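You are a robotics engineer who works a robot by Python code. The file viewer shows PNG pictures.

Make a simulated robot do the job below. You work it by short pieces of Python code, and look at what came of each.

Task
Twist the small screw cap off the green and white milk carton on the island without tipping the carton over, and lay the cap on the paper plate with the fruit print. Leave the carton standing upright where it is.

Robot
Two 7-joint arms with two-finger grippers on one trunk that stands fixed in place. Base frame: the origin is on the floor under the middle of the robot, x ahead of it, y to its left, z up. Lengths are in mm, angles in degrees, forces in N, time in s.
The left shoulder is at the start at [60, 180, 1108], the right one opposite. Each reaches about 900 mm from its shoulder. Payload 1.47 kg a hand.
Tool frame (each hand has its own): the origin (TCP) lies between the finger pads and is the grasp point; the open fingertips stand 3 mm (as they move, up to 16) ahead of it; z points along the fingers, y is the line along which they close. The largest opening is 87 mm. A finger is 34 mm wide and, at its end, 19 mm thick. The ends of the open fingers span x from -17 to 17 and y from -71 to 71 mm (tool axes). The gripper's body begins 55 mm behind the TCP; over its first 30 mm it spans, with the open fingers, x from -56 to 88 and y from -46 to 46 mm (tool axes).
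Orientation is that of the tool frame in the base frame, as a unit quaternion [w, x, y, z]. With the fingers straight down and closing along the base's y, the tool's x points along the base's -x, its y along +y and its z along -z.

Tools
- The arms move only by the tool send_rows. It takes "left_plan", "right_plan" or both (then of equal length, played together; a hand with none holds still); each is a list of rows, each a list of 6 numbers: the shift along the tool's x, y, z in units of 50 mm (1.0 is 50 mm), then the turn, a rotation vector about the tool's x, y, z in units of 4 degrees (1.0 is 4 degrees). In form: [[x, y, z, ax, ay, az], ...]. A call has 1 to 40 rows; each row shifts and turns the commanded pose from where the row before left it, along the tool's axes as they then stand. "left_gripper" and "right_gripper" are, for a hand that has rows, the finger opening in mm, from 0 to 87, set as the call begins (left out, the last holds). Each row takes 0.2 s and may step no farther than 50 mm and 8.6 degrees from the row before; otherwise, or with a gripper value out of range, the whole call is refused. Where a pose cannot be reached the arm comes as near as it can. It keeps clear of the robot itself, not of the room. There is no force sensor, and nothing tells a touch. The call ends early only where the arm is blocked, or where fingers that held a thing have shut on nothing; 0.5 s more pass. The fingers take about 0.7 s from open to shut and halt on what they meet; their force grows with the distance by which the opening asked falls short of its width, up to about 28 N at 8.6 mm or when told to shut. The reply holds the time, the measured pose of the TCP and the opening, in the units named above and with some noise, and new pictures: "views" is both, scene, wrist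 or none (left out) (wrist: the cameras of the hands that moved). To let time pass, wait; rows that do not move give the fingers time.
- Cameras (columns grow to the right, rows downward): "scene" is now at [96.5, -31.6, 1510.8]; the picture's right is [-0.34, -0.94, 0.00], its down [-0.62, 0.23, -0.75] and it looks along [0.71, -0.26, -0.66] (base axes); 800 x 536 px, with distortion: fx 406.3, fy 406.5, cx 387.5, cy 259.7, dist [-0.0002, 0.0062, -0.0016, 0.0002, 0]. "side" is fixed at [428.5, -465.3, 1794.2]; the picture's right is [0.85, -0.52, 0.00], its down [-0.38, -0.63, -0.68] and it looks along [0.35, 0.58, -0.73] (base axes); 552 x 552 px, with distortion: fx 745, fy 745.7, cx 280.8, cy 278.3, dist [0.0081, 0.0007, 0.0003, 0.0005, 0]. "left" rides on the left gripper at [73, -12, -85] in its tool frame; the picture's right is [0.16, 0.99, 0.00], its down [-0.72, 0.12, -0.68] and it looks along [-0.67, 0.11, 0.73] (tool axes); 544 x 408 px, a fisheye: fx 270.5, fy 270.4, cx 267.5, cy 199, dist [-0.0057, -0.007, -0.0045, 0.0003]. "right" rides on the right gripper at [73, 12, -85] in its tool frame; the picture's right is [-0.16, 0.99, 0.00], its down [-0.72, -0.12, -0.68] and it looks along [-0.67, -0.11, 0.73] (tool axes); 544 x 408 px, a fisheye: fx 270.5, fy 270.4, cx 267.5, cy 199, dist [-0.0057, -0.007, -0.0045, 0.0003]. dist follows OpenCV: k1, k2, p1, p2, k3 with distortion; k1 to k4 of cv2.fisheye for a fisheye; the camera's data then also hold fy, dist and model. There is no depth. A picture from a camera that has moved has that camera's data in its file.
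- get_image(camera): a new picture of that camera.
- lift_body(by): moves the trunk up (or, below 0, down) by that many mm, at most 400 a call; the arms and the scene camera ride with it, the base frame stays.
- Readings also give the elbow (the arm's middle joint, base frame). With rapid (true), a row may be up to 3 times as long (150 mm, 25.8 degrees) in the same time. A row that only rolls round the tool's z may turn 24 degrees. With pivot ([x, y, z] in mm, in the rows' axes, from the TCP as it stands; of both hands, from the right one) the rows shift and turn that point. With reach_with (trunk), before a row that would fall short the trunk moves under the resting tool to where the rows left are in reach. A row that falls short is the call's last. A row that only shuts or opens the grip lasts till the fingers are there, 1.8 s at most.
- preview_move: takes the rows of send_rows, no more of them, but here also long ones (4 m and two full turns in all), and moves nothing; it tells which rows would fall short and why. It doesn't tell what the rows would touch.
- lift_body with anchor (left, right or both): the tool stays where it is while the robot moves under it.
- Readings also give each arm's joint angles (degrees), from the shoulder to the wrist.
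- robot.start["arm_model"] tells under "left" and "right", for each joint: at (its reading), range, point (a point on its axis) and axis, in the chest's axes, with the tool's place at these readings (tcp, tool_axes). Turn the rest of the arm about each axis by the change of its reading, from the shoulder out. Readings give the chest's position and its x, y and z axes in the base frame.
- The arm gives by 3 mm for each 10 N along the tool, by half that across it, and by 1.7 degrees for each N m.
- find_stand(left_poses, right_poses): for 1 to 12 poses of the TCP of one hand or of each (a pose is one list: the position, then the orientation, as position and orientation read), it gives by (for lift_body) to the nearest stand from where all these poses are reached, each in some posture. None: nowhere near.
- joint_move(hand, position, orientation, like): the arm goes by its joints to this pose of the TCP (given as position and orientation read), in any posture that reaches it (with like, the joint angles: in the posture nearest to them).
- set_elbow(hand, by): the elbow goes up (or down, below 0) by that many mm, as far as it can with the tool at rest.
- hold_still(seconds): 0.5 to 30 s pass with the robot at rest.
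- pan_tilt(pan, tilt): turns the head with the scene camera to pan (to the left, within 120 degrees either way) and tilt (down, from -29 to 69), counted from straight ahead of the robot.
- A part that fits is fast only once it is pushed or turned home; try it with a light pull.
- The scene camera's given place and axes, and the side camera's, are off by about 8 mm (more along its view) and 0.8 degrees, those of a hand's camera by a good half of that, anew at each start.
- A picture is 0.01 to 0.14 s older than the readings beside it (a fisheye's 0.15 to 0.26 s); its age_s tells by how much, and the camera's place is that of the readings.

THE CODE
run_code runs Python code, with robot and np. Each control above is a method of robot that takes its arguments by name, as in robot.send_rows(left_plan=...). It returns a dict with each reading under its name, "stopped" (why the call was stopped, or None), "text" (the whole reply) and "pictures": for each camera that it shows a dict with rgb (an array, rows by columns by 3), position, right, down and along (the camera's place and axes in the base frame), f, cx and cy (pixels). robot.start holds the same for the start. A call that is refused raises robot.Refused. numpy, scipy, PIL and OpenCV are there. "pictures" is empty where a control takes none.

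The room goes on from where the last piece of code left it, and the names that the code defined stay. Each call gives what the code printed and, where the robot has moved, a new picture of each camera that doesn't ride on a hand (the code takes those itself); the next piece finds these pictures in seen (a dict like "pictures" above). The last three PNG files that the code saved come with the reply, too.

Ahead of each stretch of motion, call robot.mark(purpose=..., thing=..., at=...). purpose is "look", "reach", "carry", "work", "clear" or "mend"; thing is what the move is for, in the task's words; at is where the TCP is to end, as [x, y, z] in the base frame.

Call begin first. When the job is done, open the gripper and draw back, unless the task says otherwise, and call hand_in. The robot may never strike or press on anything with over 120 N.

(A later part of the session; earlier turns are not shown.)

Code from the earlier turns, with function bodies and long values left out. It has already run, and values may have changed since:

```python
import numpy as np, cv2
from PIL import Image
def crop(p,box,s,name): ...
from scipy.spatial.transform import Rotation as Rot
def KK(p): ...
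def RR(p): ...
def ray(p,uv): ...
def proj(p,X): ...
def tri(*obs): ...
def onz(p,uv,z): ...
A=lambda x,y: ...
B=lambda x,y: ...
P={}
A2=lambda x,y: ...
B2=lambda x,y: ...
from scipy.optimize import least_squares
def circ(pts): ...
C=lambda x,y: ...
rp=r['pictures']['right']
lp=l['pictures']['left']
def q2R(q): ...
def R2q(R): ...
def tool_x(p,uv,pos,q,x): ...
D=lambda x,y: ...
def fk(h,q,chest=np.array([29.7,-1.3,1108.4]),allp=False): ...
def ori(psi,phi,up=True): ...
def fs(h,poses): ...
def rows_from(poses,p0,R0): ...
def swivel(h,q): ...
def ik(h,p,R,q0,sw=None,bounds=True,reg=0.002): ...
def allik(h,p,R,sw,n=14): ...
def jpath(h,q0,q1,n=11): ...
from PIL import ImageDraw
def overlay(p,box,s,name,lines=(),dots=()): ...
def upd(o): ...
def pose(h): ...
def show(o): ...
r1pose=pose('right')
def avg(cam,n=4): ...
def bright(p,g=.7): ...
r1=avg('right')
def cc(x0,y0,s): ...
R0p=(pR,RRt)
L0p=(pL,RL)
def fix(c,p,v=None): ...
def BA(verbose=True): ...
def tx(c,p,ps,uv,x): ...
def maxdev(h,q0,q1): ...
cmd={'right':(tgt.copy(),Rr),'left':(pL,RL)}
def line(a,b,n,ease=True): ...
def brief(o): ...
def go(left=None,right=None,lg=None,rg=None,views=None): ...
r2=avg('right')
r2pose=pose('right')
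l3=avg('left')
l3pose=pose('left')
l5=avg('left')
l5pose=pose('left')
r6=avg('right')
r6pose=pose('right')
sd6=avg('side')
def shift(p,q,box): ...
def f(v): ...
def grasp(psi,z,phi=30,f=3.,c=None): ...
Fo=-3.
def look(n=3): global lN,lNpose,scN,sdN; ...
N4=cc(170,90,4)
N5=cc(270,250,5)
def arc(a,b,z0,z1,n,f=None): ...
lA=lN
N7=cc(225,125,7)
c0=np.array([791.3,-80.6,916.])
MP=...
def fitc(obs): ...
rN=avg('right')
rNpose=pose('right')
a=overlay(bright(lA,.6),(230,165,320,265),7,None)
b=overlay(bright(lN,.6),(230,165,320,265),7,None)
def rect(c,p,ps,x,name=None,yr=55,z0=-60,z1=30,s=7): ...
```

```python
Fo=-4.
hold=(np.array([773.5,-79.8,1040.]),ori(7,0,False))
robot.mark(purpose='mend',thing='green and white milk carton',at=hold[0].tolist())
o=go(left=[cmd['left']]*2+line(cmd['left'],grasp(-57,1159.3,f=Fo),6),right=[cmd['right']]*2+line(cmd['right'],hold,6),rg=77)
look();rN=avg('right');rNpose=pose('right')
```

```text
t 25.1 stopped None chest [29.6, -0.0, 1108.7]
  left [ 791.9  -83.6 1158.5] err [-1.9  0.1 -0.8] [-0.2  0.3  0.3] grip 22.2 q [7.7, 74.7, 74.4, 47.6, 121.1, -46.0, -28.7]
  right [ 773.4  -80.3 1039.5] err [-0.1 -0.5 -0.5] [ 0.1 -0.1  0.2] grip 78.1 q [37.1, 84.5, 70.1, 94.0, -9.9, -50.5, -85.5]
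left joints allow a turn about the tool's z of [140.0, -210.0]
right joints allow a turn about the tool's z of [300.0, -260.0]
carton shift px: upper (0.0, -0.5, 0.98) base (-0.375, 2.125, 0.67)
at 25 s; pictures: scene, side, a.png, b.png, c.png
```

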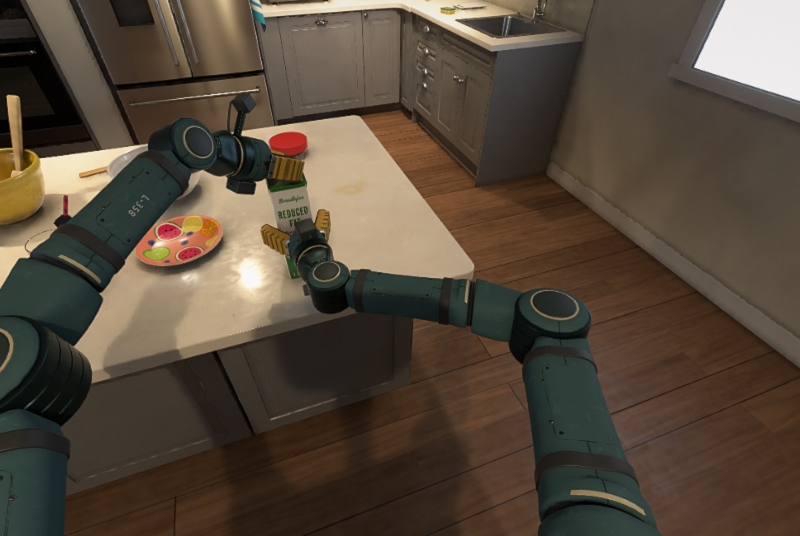

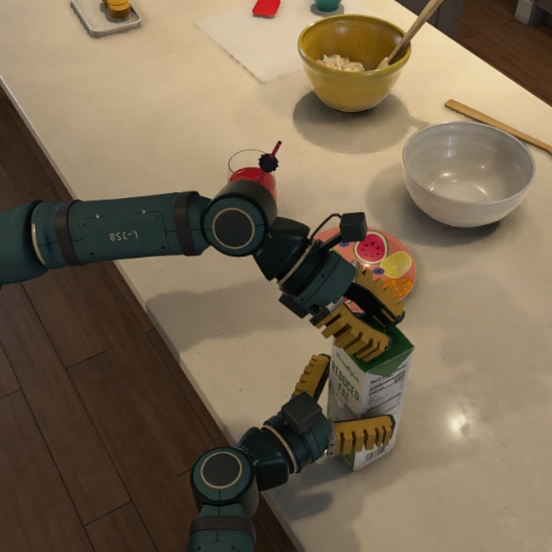

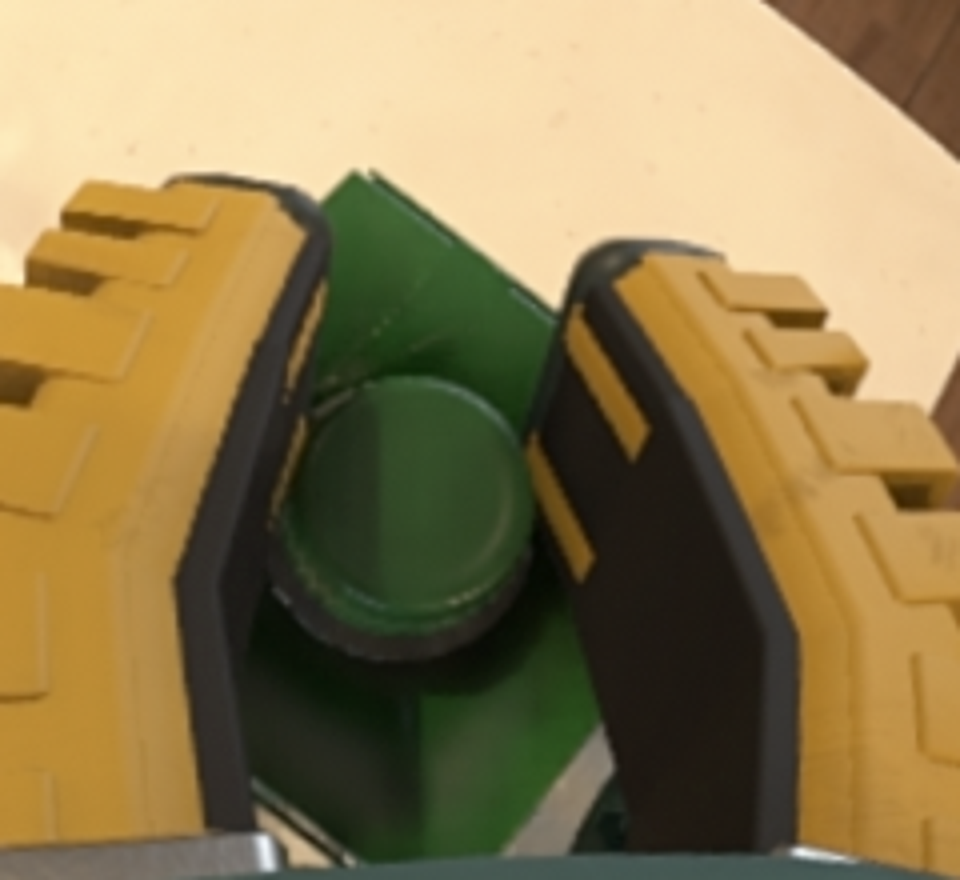

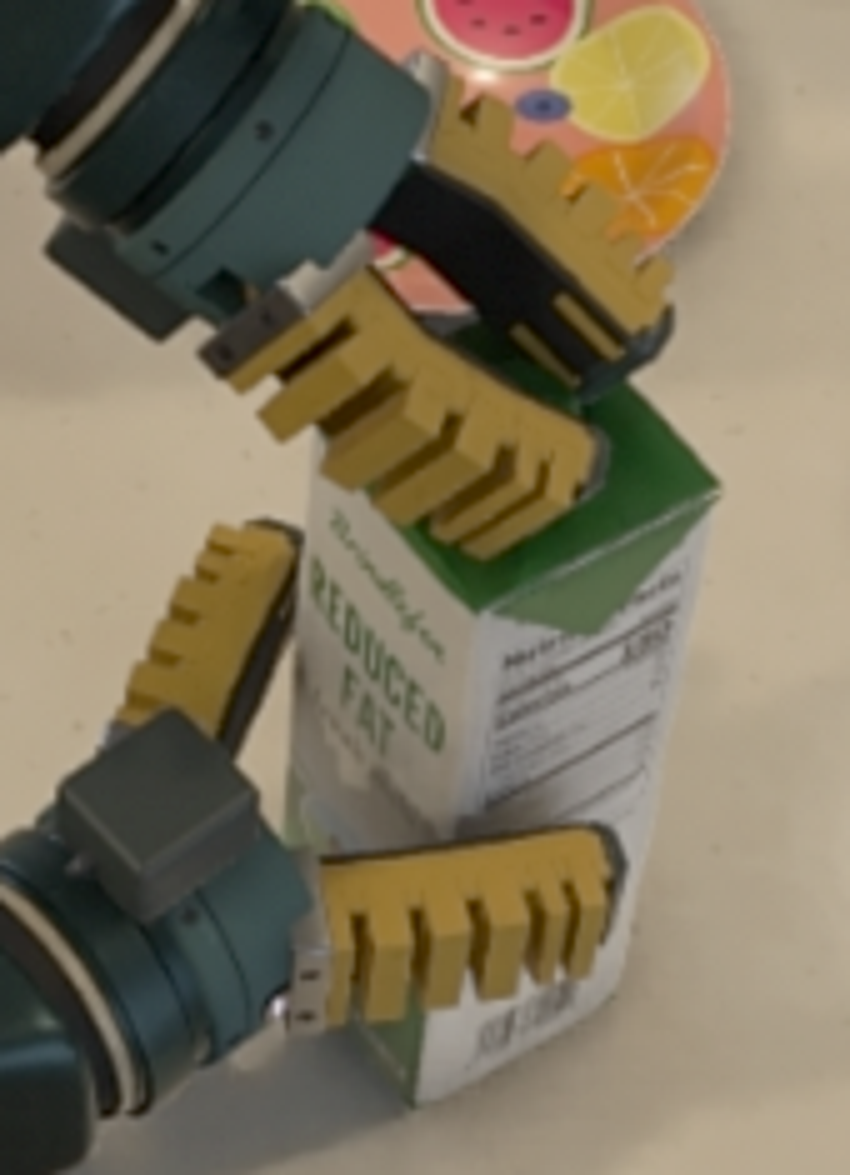

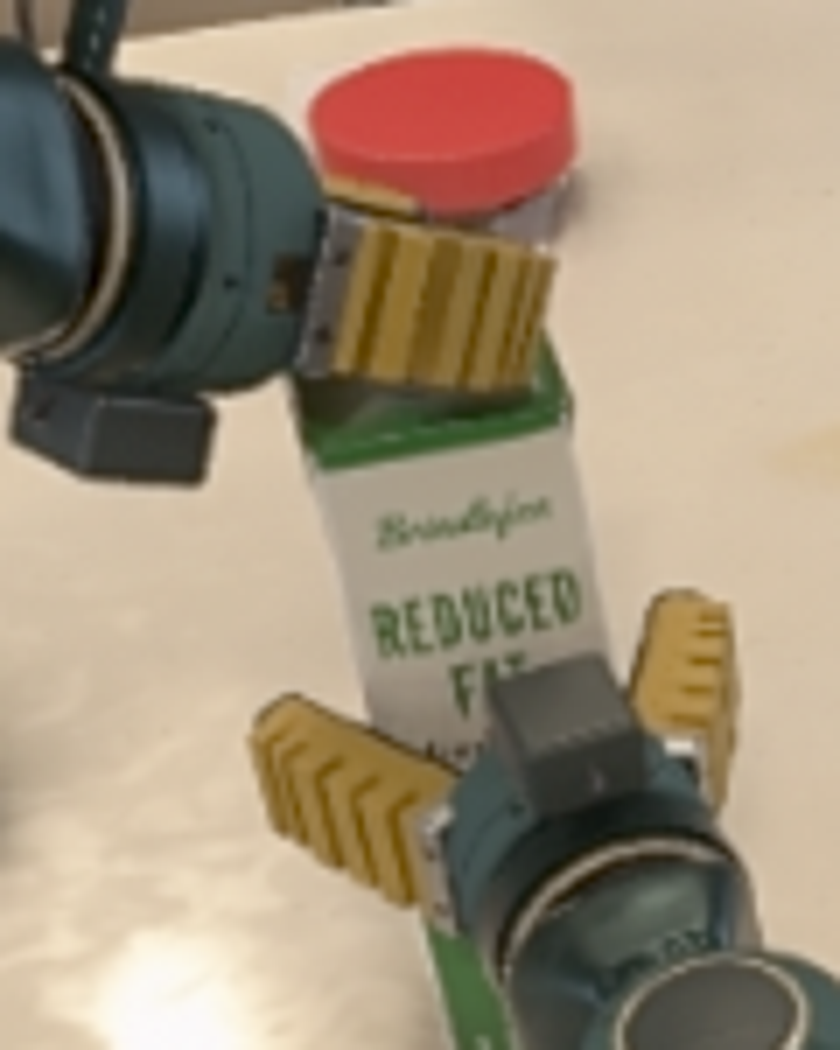

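```python
robot.mark(purpose='reach',thing='green and white milk carton',at=hold[0].tolist())
o=go(left=[cmd['left']],right=[hold],rg=55,lg=8)
look();rN=avg('right');rNpose=pose('right')
Image.fromarray(np.hstack([rect('right',rN,rNpose,15.5),rect('left',lN,lNpose,15.5)])).save('c.png')
```

```text
t 26.6 stopped None chest [29.6, -0.0, 1108.7]
  left [ 791.6  -83.7 1158.5] err [-2.2 -0.  -0.8] [-0.1  0.  -0.2] grip 21.6 q [7.8, 74.8, 74.6, 47.7, 121.2, -46.0, -29.3]
  right [ 773.3  -80.  1039.5] err [-0.2 -0.2 -0.5] [-0.1 -0.1  0.2] grip 61.9 q [37.1, 84.4, 70.1, 94.1, -9.8, -50.5, -85.5]
left joints allow a turn about the tool's z of [140.0, -210.0]
right joints allow a turn about the tool's z of [300.0, -260.0]
carton shift px: upper (-0.625, -0.375, 0.94) base (-0.25, 0.75, 0.96)
at 27 s; pictures: scene, side, a.png, b.png, c.png
```

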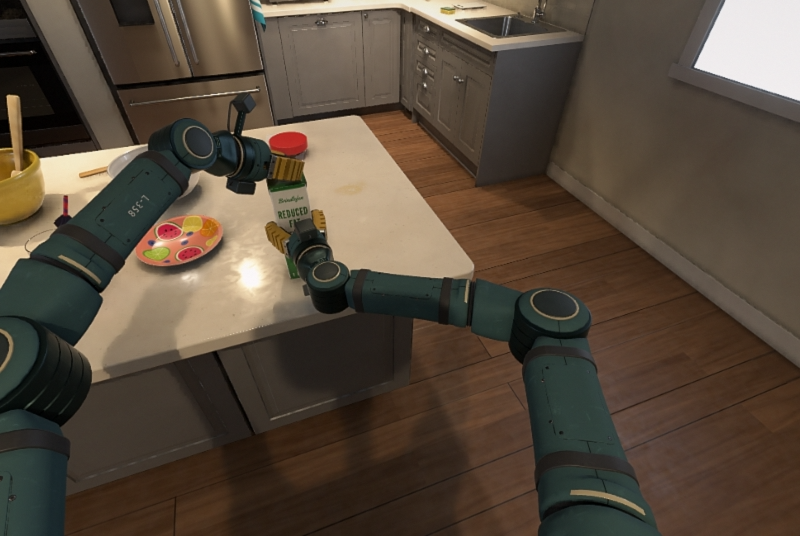

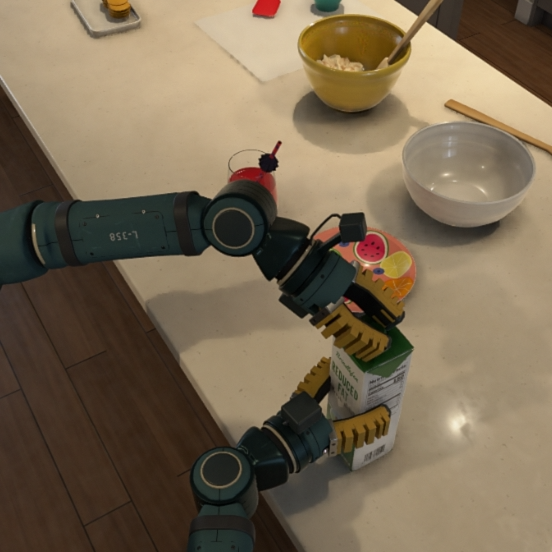

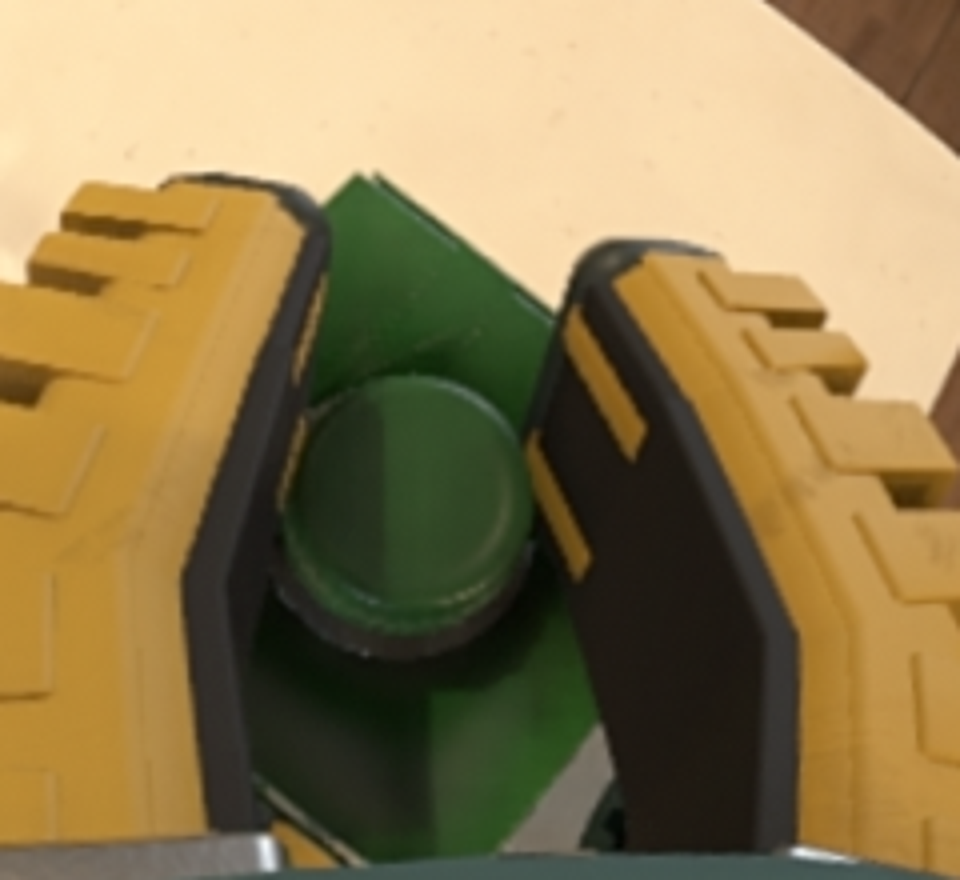

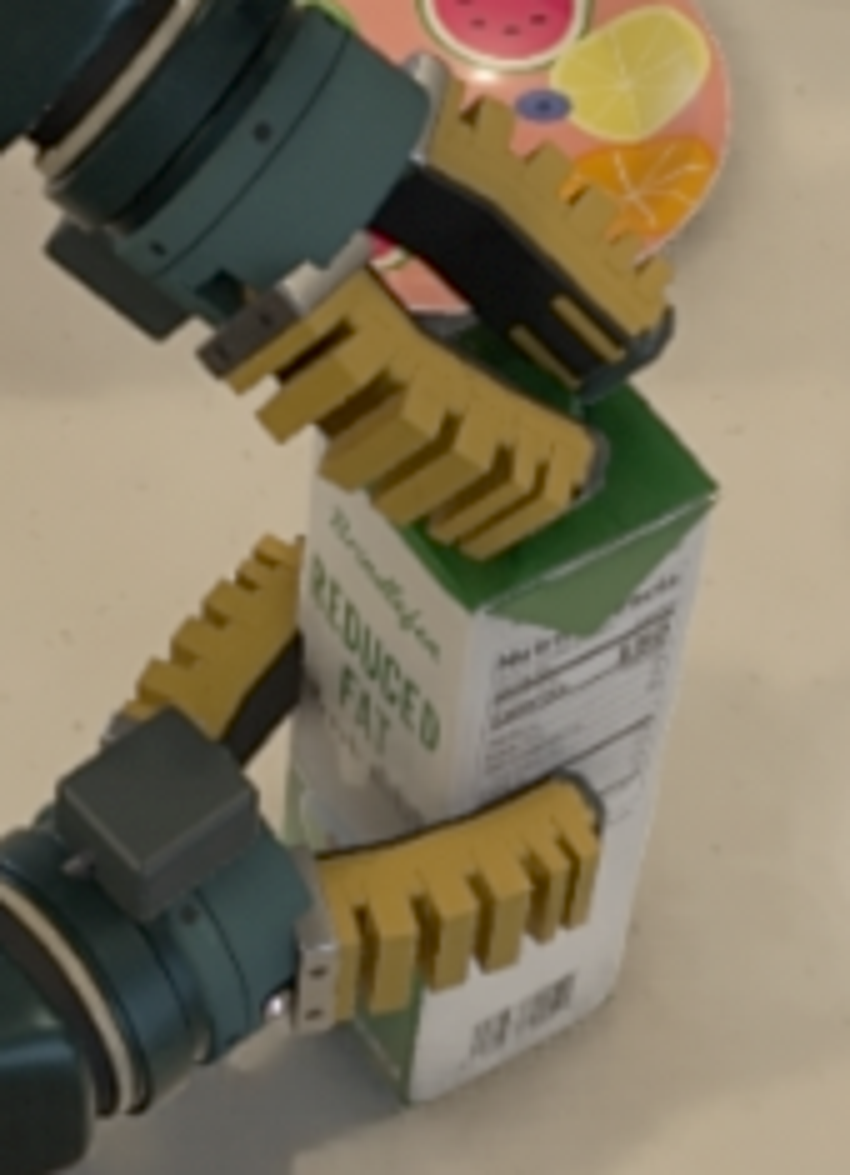

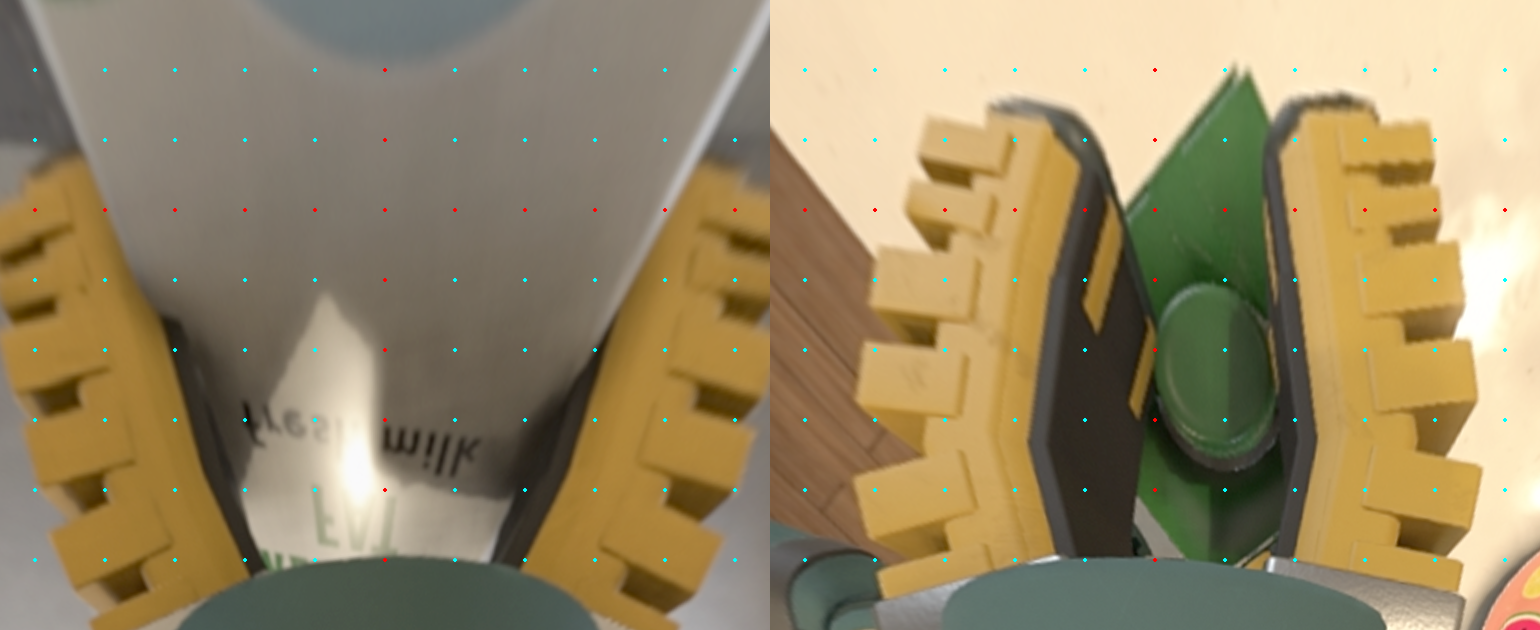

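```python
def camtool(p,ps): return ps[1].T@(p['position']-ps[0])
for n,p,ps in [('lp',lp,L0p),('l3',l3,l3pose),('l5',l5,l5pose),('lN',lN,lNpose),('rp',rp,R0p),('r1',r1,r1pose),('r2',r2,r2pose),('r6',r6,r6pose),('rN',rN,rNpose)]: print(n,camtool(p,ps))
sd7=sdN;l7=lN
capc=np.array([791.2,-80.9])
robot.mark(purpose='work',thing='small screw cap',at=grasp(29,1159.4,f=Fo)[0].tolist())
o=go(left=arc(-57,-30,1159.,1158.3,7))
look();print(camtool(lN,lNpose),shift(sd7,sdN,(372,378,412,400)),shift(sd7,sdN,(358,450,398,472)))
```

```text
lp [ 73.2 -10.9 -85.4]
l3 [ 72.5 -11.8 -84.2]
l5 [ 73.6 -11.5 -83.4]
lN [ 73.  -13.9 -83.9]
rp [ 75.1  12.2 -84.9]
r1 [ 75.   10.7 -84.3]
r2 [ 74.1  10.2 -85. ]
r6 [ 73.3  12.6 -86.2]
rN [ 74.6  11.6 -86.4]
t 28.3 stopped None chest [29.5, -0.2, 1108.7]
  left [ 794.5  -83.8 1160.5] err [-0.2 -0.9  2.2] [-0.2 -0.3 -0.4] grip 22.0 q [1.3, 60.1, 45.5, 64.0, 96.6, -27.8, 32.1]
  right [ 772.8  -81.1 1039.2] err [-0.7 -1.3 -0.8] [ 0.2 -0.3 -0. ] grip 62.5 q [37.2, 84.6, 70.1, 94.2, -10.1, -50.7, -85.3]
left joints allow a turn about the tool's z of [200.0, -170.0]
carton shift px: upper (-0.75, 0.375, 0.95) base (-0.375, 1.125, 0.95)
[ 72.9 -11.8 -83.4] (-0.125, 0.75, 0.99) (0.0, 0.125, 1.0)
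at 28 s; pictures: scene, side, a.png, b.png, c.png
```

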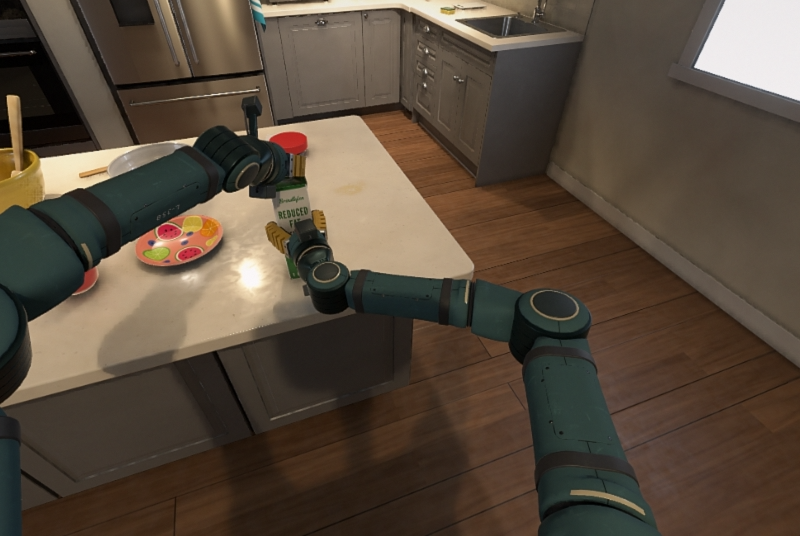

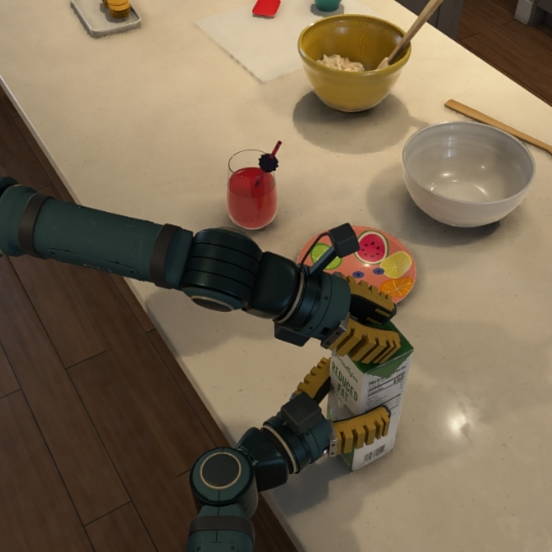

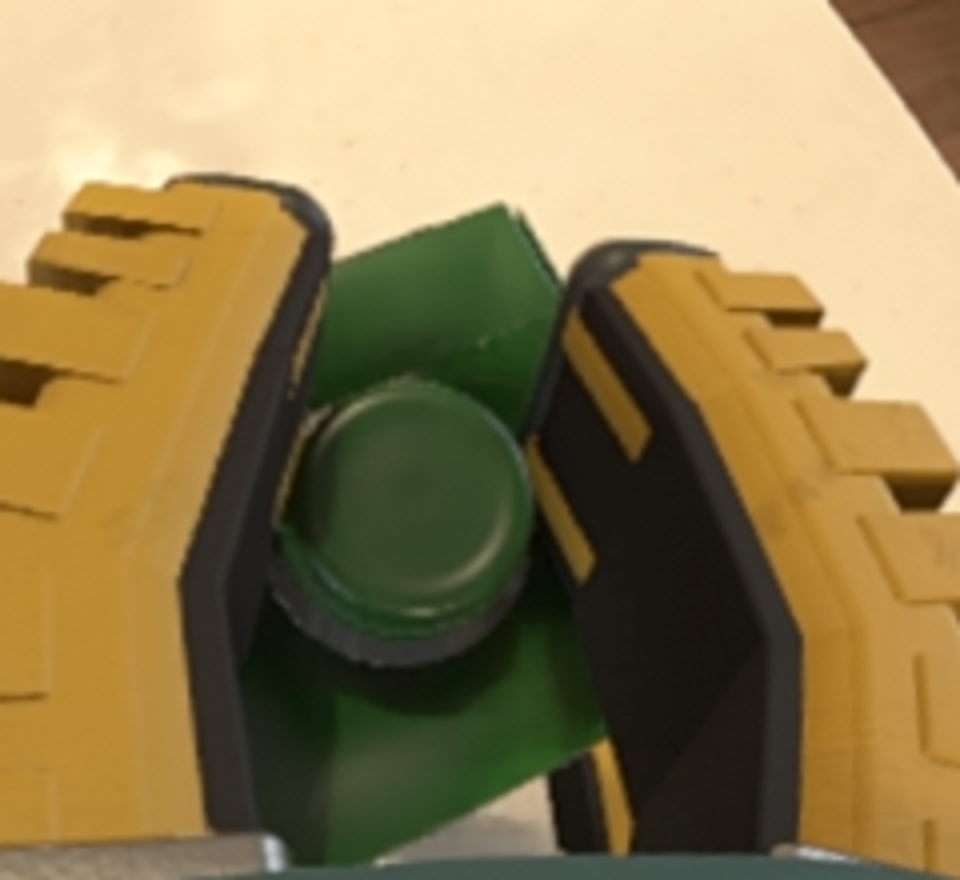

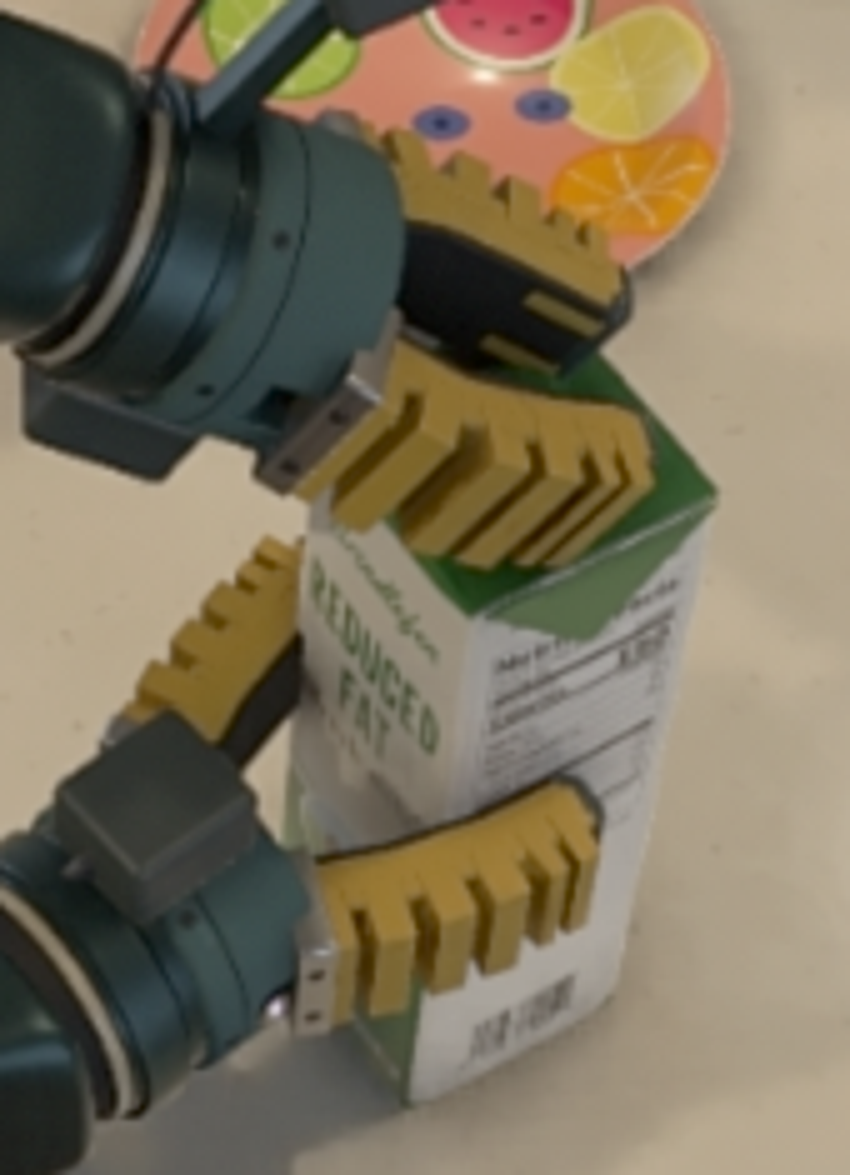

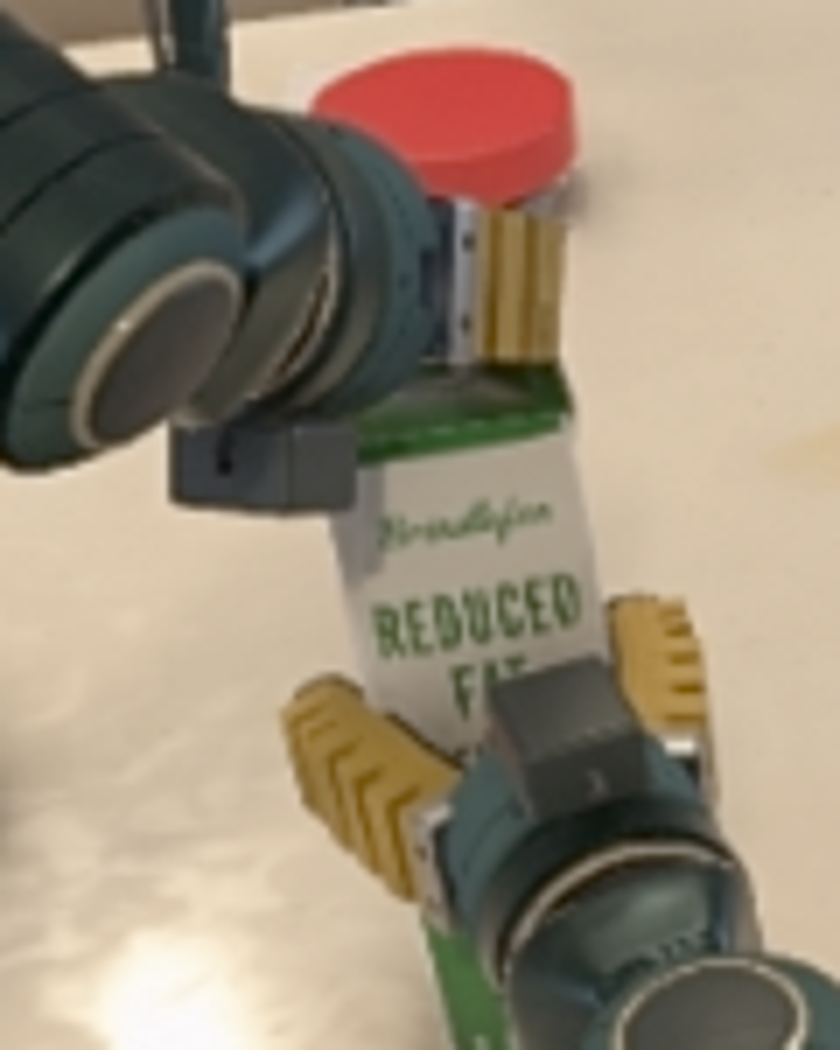

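```python
l8=lN
capc=np.array([791.2,-80.6])
o=go(left=arc(-30,29,1158.8,1160.,12))
look();print(camtool(lN,lNpose),shift(sd7,sdN,(372,378,412,400)),shift(sd7,sdN,(358,450,398,472)))
def caps(ps,name='c.png'): Image.fromarray(np.hstack([np.array(overlay(bright(p,.6),(232,172,316,268),6,None)) for p in ps])).save(name)
caps([l7,l8,lN])
```

```text
t 31.0 stopped None chest [29.8, -0.3, 1108.4]
  left [ 794.6  -78.  1159. ] err [-0.1  0.7 -1. ] [-0.1 -0.4 -0.4] grip 21.2 q [-26.0, 74.0, 23.3, 31.9, 82.8, -71.3, 80.0]
  right [ 772.9  -81.5 1039.1] err [-0.6 -1.7 -0.9] [ 0.5 -0.1 -0.2] grip 62.5 q [37.2, 84.6, 70.2, 94.3, -9.9, -51.0, -85.3]
left joints allow a turn about the tool's z of [250.0, -90.0]
carton shift px: upper (-0.25, 1.0, 0.94) base (-0.5, 1.375, 0.93)
[ 74.1 -11.  -84.8] (0.25, 1.375, 0.98) (0.0, 0.25, 0.99)
at 31 s; pictures: scene, side, a.png, b.png, c.png
```

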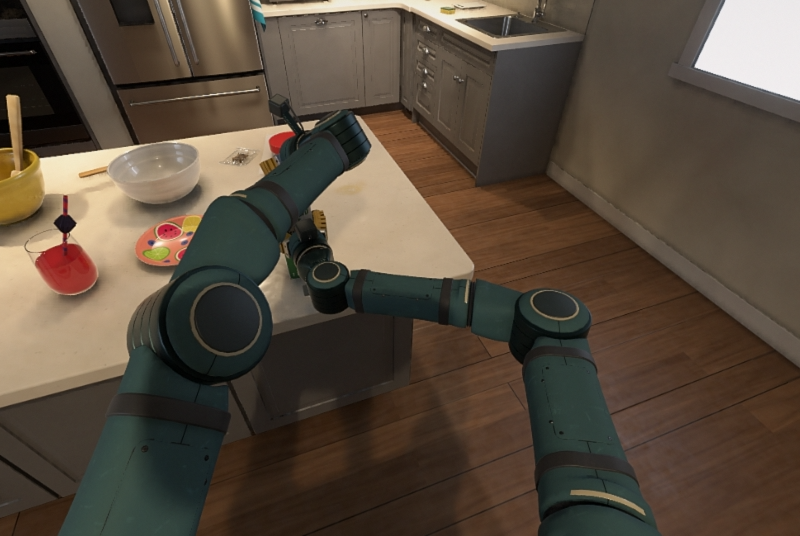

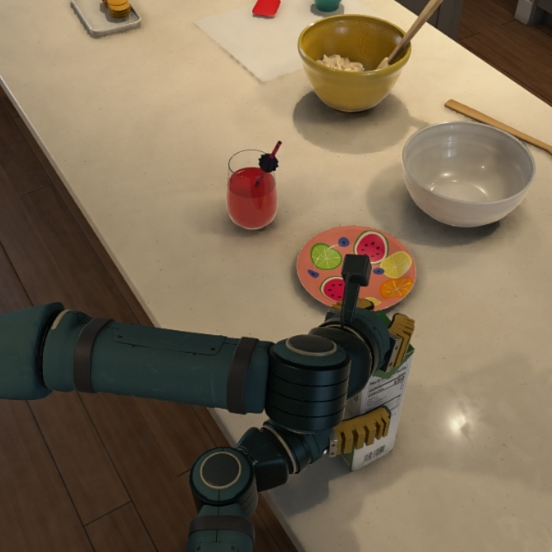

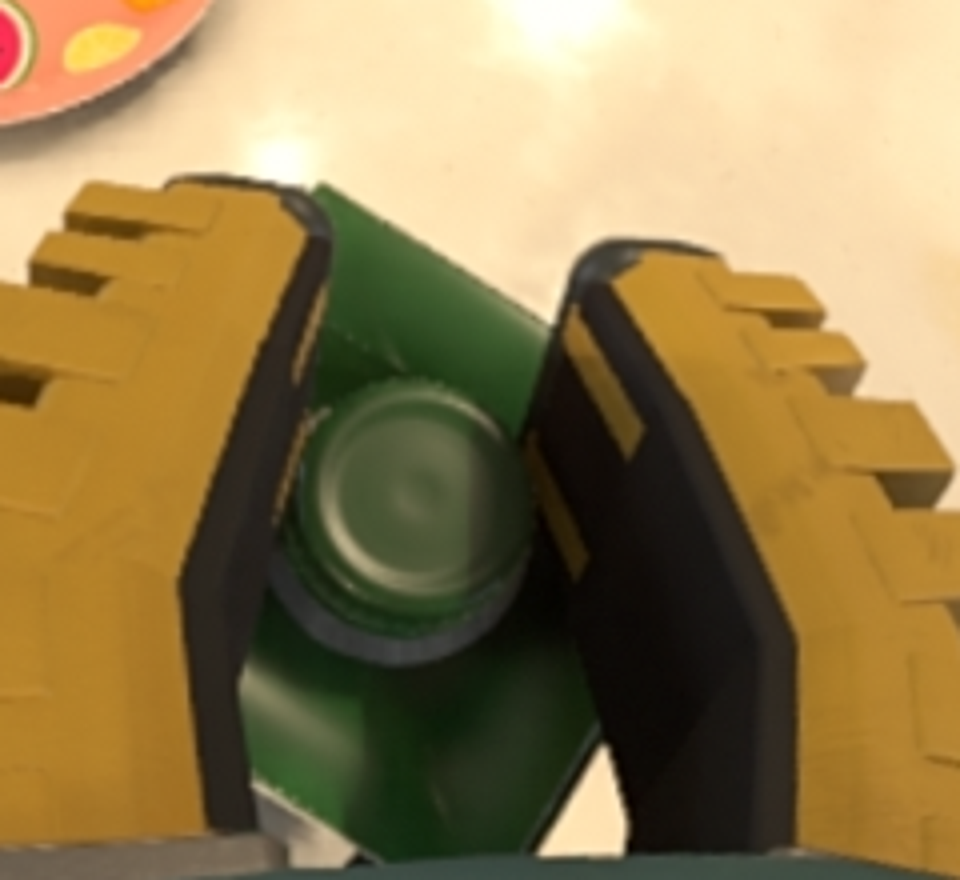

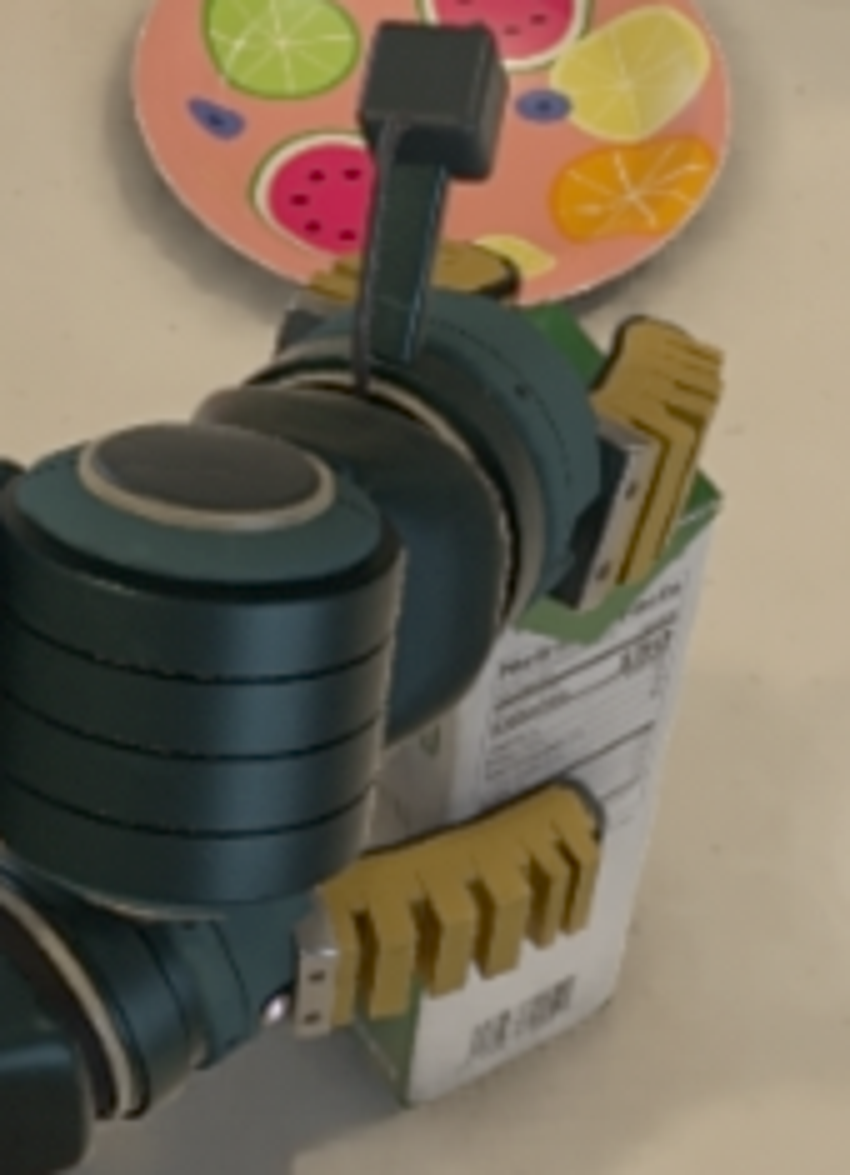

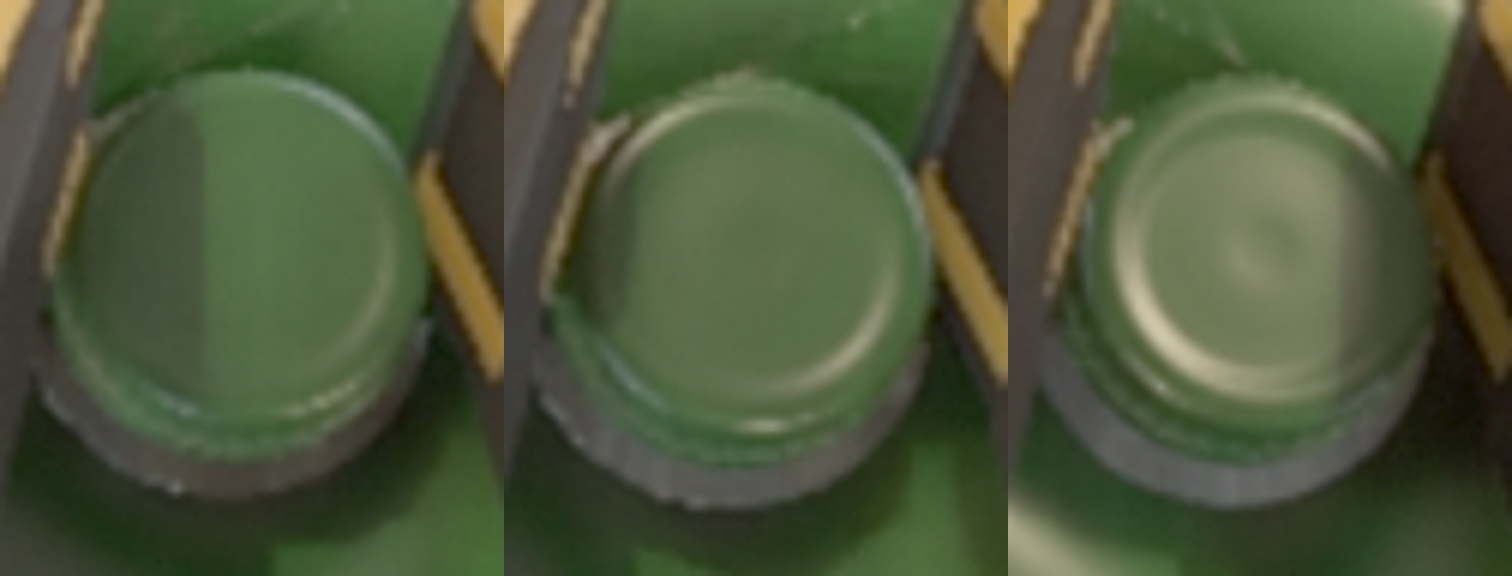

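```python
l9=lN
capc=np.array([791.6,-80.5]);Fo=-3.5
robot.mark(purpose='reach',thing='small screw cap',at=grasp(-68,1160,f=Fo)[0].tolist())
o=go(left=[cmd['left']]*2+arc(29,-68,1160.5,1160.,15),lg=44)
look();print(camtool(lN,lNpose),shift(sd7,sdN,(372,378,412,400)),shift(sd7,sdN,(358,450,398,472)))
def circle(c,z,r): 
    a=np.linspace(0,2*np.pi,49);return np.c_[c[0]+r*np.cos(a),c[1]+r*np.sin(a),np.full(49,z)]
Image.fromarray(np.hstack([np.array(overlay(bright(p,.6),(350,310,420,385),10,None)) for p in (sd6,sdN)])).save('c.png')
```

```text
t 35.2 stopped None chest [29.6, -0.2, 1108.5]
  left [ 792.5  -84.6 1160.5] err [-0.4 -0.9  0.5] [-0.1 -0.2  0.2] grip 45.3 q [2.2, 78.5, 79.7, 31.5, 128.9, -59.3, -48.8]
  right [ 772.9  -81.  1039.2] err [-0.6 -1.2 -0.8] [ 0.1  0.  -0.1] grip 62.0 q [37.1, 84.4, 70.1, 94.2, -9.7, -51.0, -85.5]
left joints allow a turn about the tool's z of [120.0, -230.0]
carton shift px: upper (-0.375, 0.375, 0.93) base (-0.625, 1.25, 0.95)
[ 73.  -12.2 -85.4] (0.0, 0.875, 0.99) (-0.125, 0.25, 0.99)
at 35 s; pictures: scene, side, a.png, b.png, c.png
```

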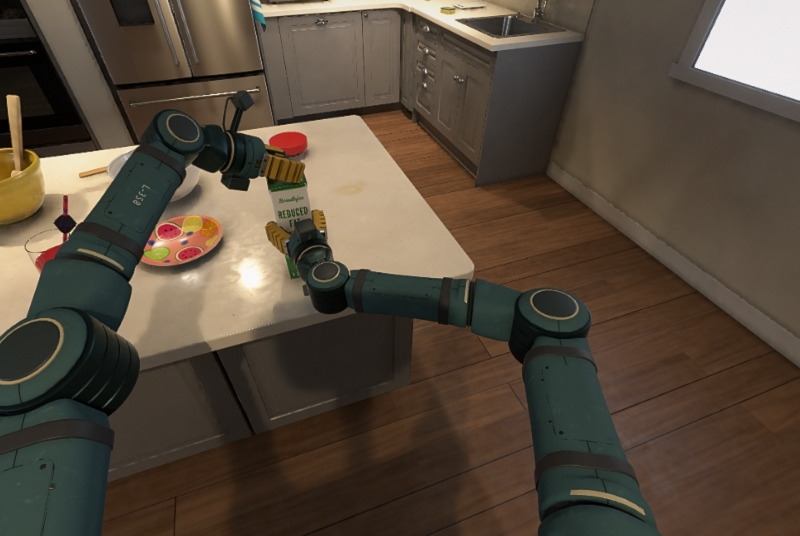

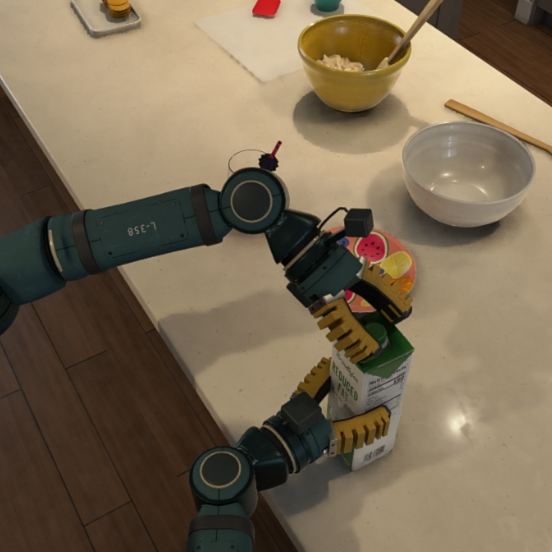

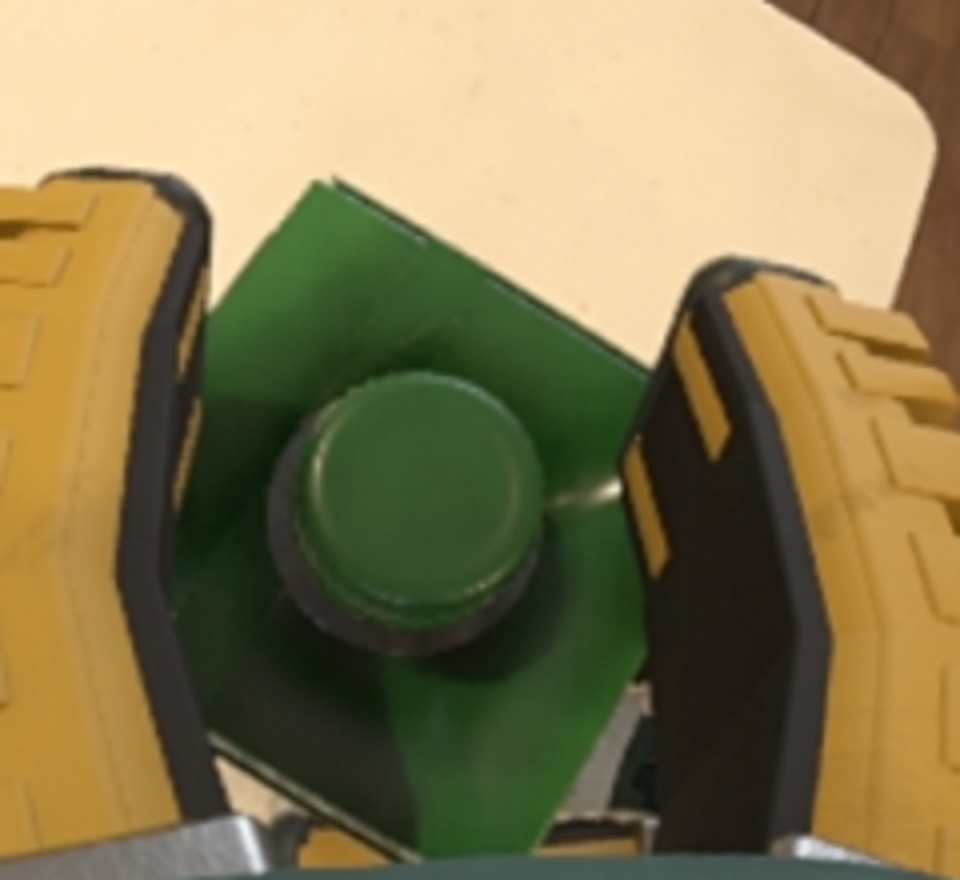

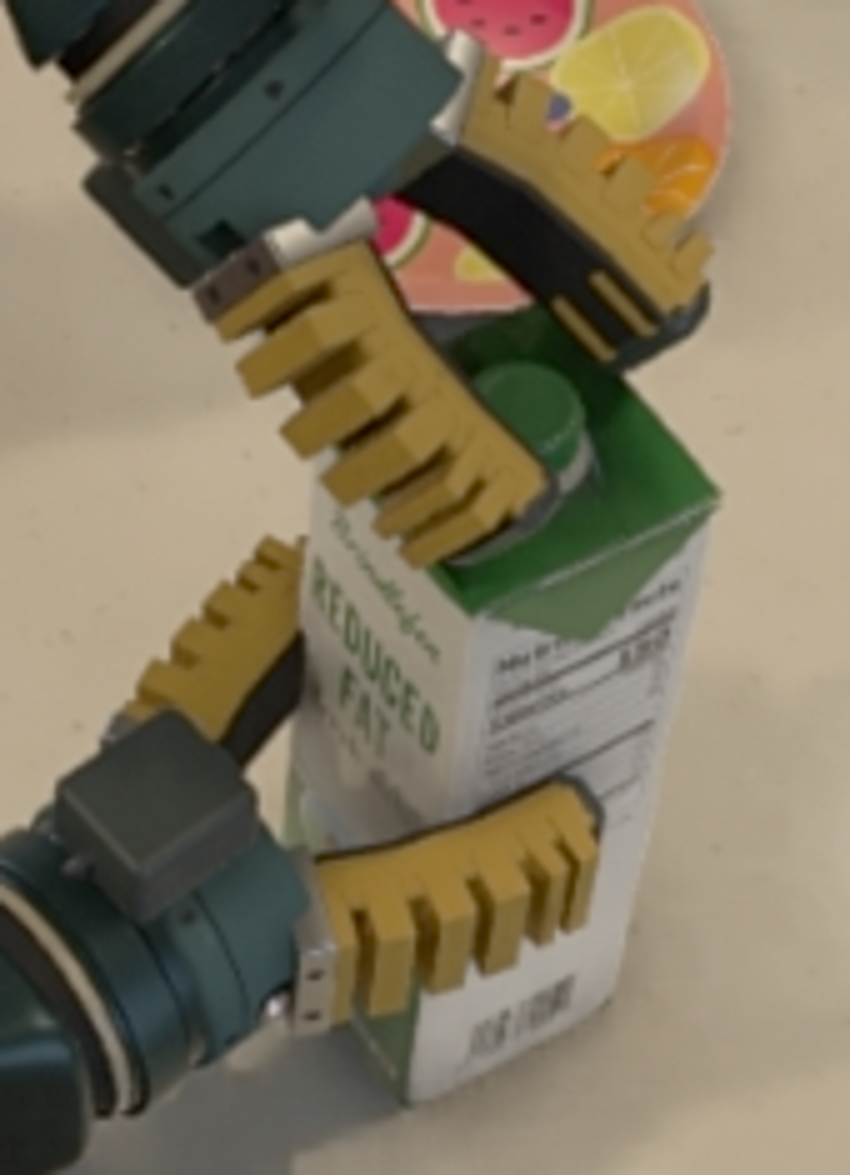

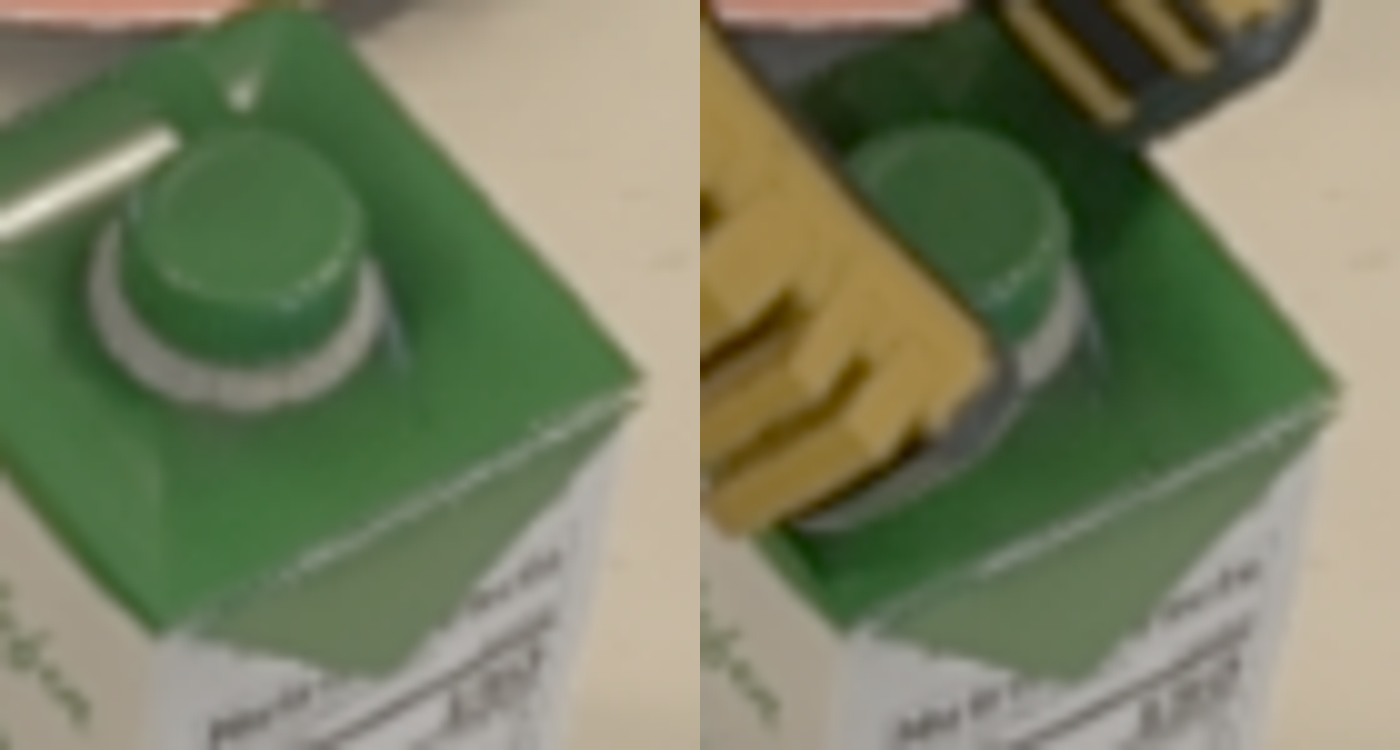

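```python
sd10=sdN
capc=np.array([791.4,-80.3])
robot.mark(purpose='work',thing='small screw cap',at=grasp(29,1161,f=Fo)[0].tolist())
o=go(left=[cmd['left']],lg=10);lB=avg('left',3)
if o['stopped'] is None and 18<o['left_grip_width']<28:
    o=go(left=arc(-68,29,1159.7,1161.,17))
look();print(shift(sd7,sdN,(372,378,412,400)),shift(sd7,sdN,(358,450,398,472)));caps([l9,lB,lN])
```

```text
t 36.4 stopped None chest [29.5, -0.0, 1108.5]
  left [ 792.1  -84.2 1160.4] err [-0.8 -0.5  0.4] [-0.1 -0.1 -0.1] grip 21.6 q [2.0, 78.6, 79.9, 31.1, 129.0, -59.7, -49.3]
  right [ 773.2  -81.1 1039.3] err [-0.3 -1.3 -0.7] [ 0.2  0.  -0.4] grip 62.0 q [37.1, 84.5, 70.1, 94.1, -9.7, -50.9, -85.4]
left joints allow a turn about the tool's z of [120.0, -230.0]
t 40.2 stopped None chest [29.6, -0.3, 1108.4]
  left [ 794.6  -77.6 1161.3] err [0.1 1.  0.3] [ 0.3 -0.1 -0.1] grip 21.2 q [-26.9, 74.3, 21.1, 30.5, 85.0, -71.3, 78.9]
  right [ 773.   -80.9 1039.4] err [-0.5 -1.1 -0.6] [ 0.2  0.  -0. ] grip 62.0 q [37.0, 84.4, 70.1, 94.2, -9.6, -51.0, -85.4]
left joints allow a turn about the tool's z of [250.0, -90.0]
carton shift px: upper (0.125, 0.125, 0.91) base (-0.875, 1.125, 0.94)
(0.5, 0.625, 0.98) (-0.625, 0.25, 0.98)
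at 40 s; pictures: scene, side, a.png, b.png, c.png
```

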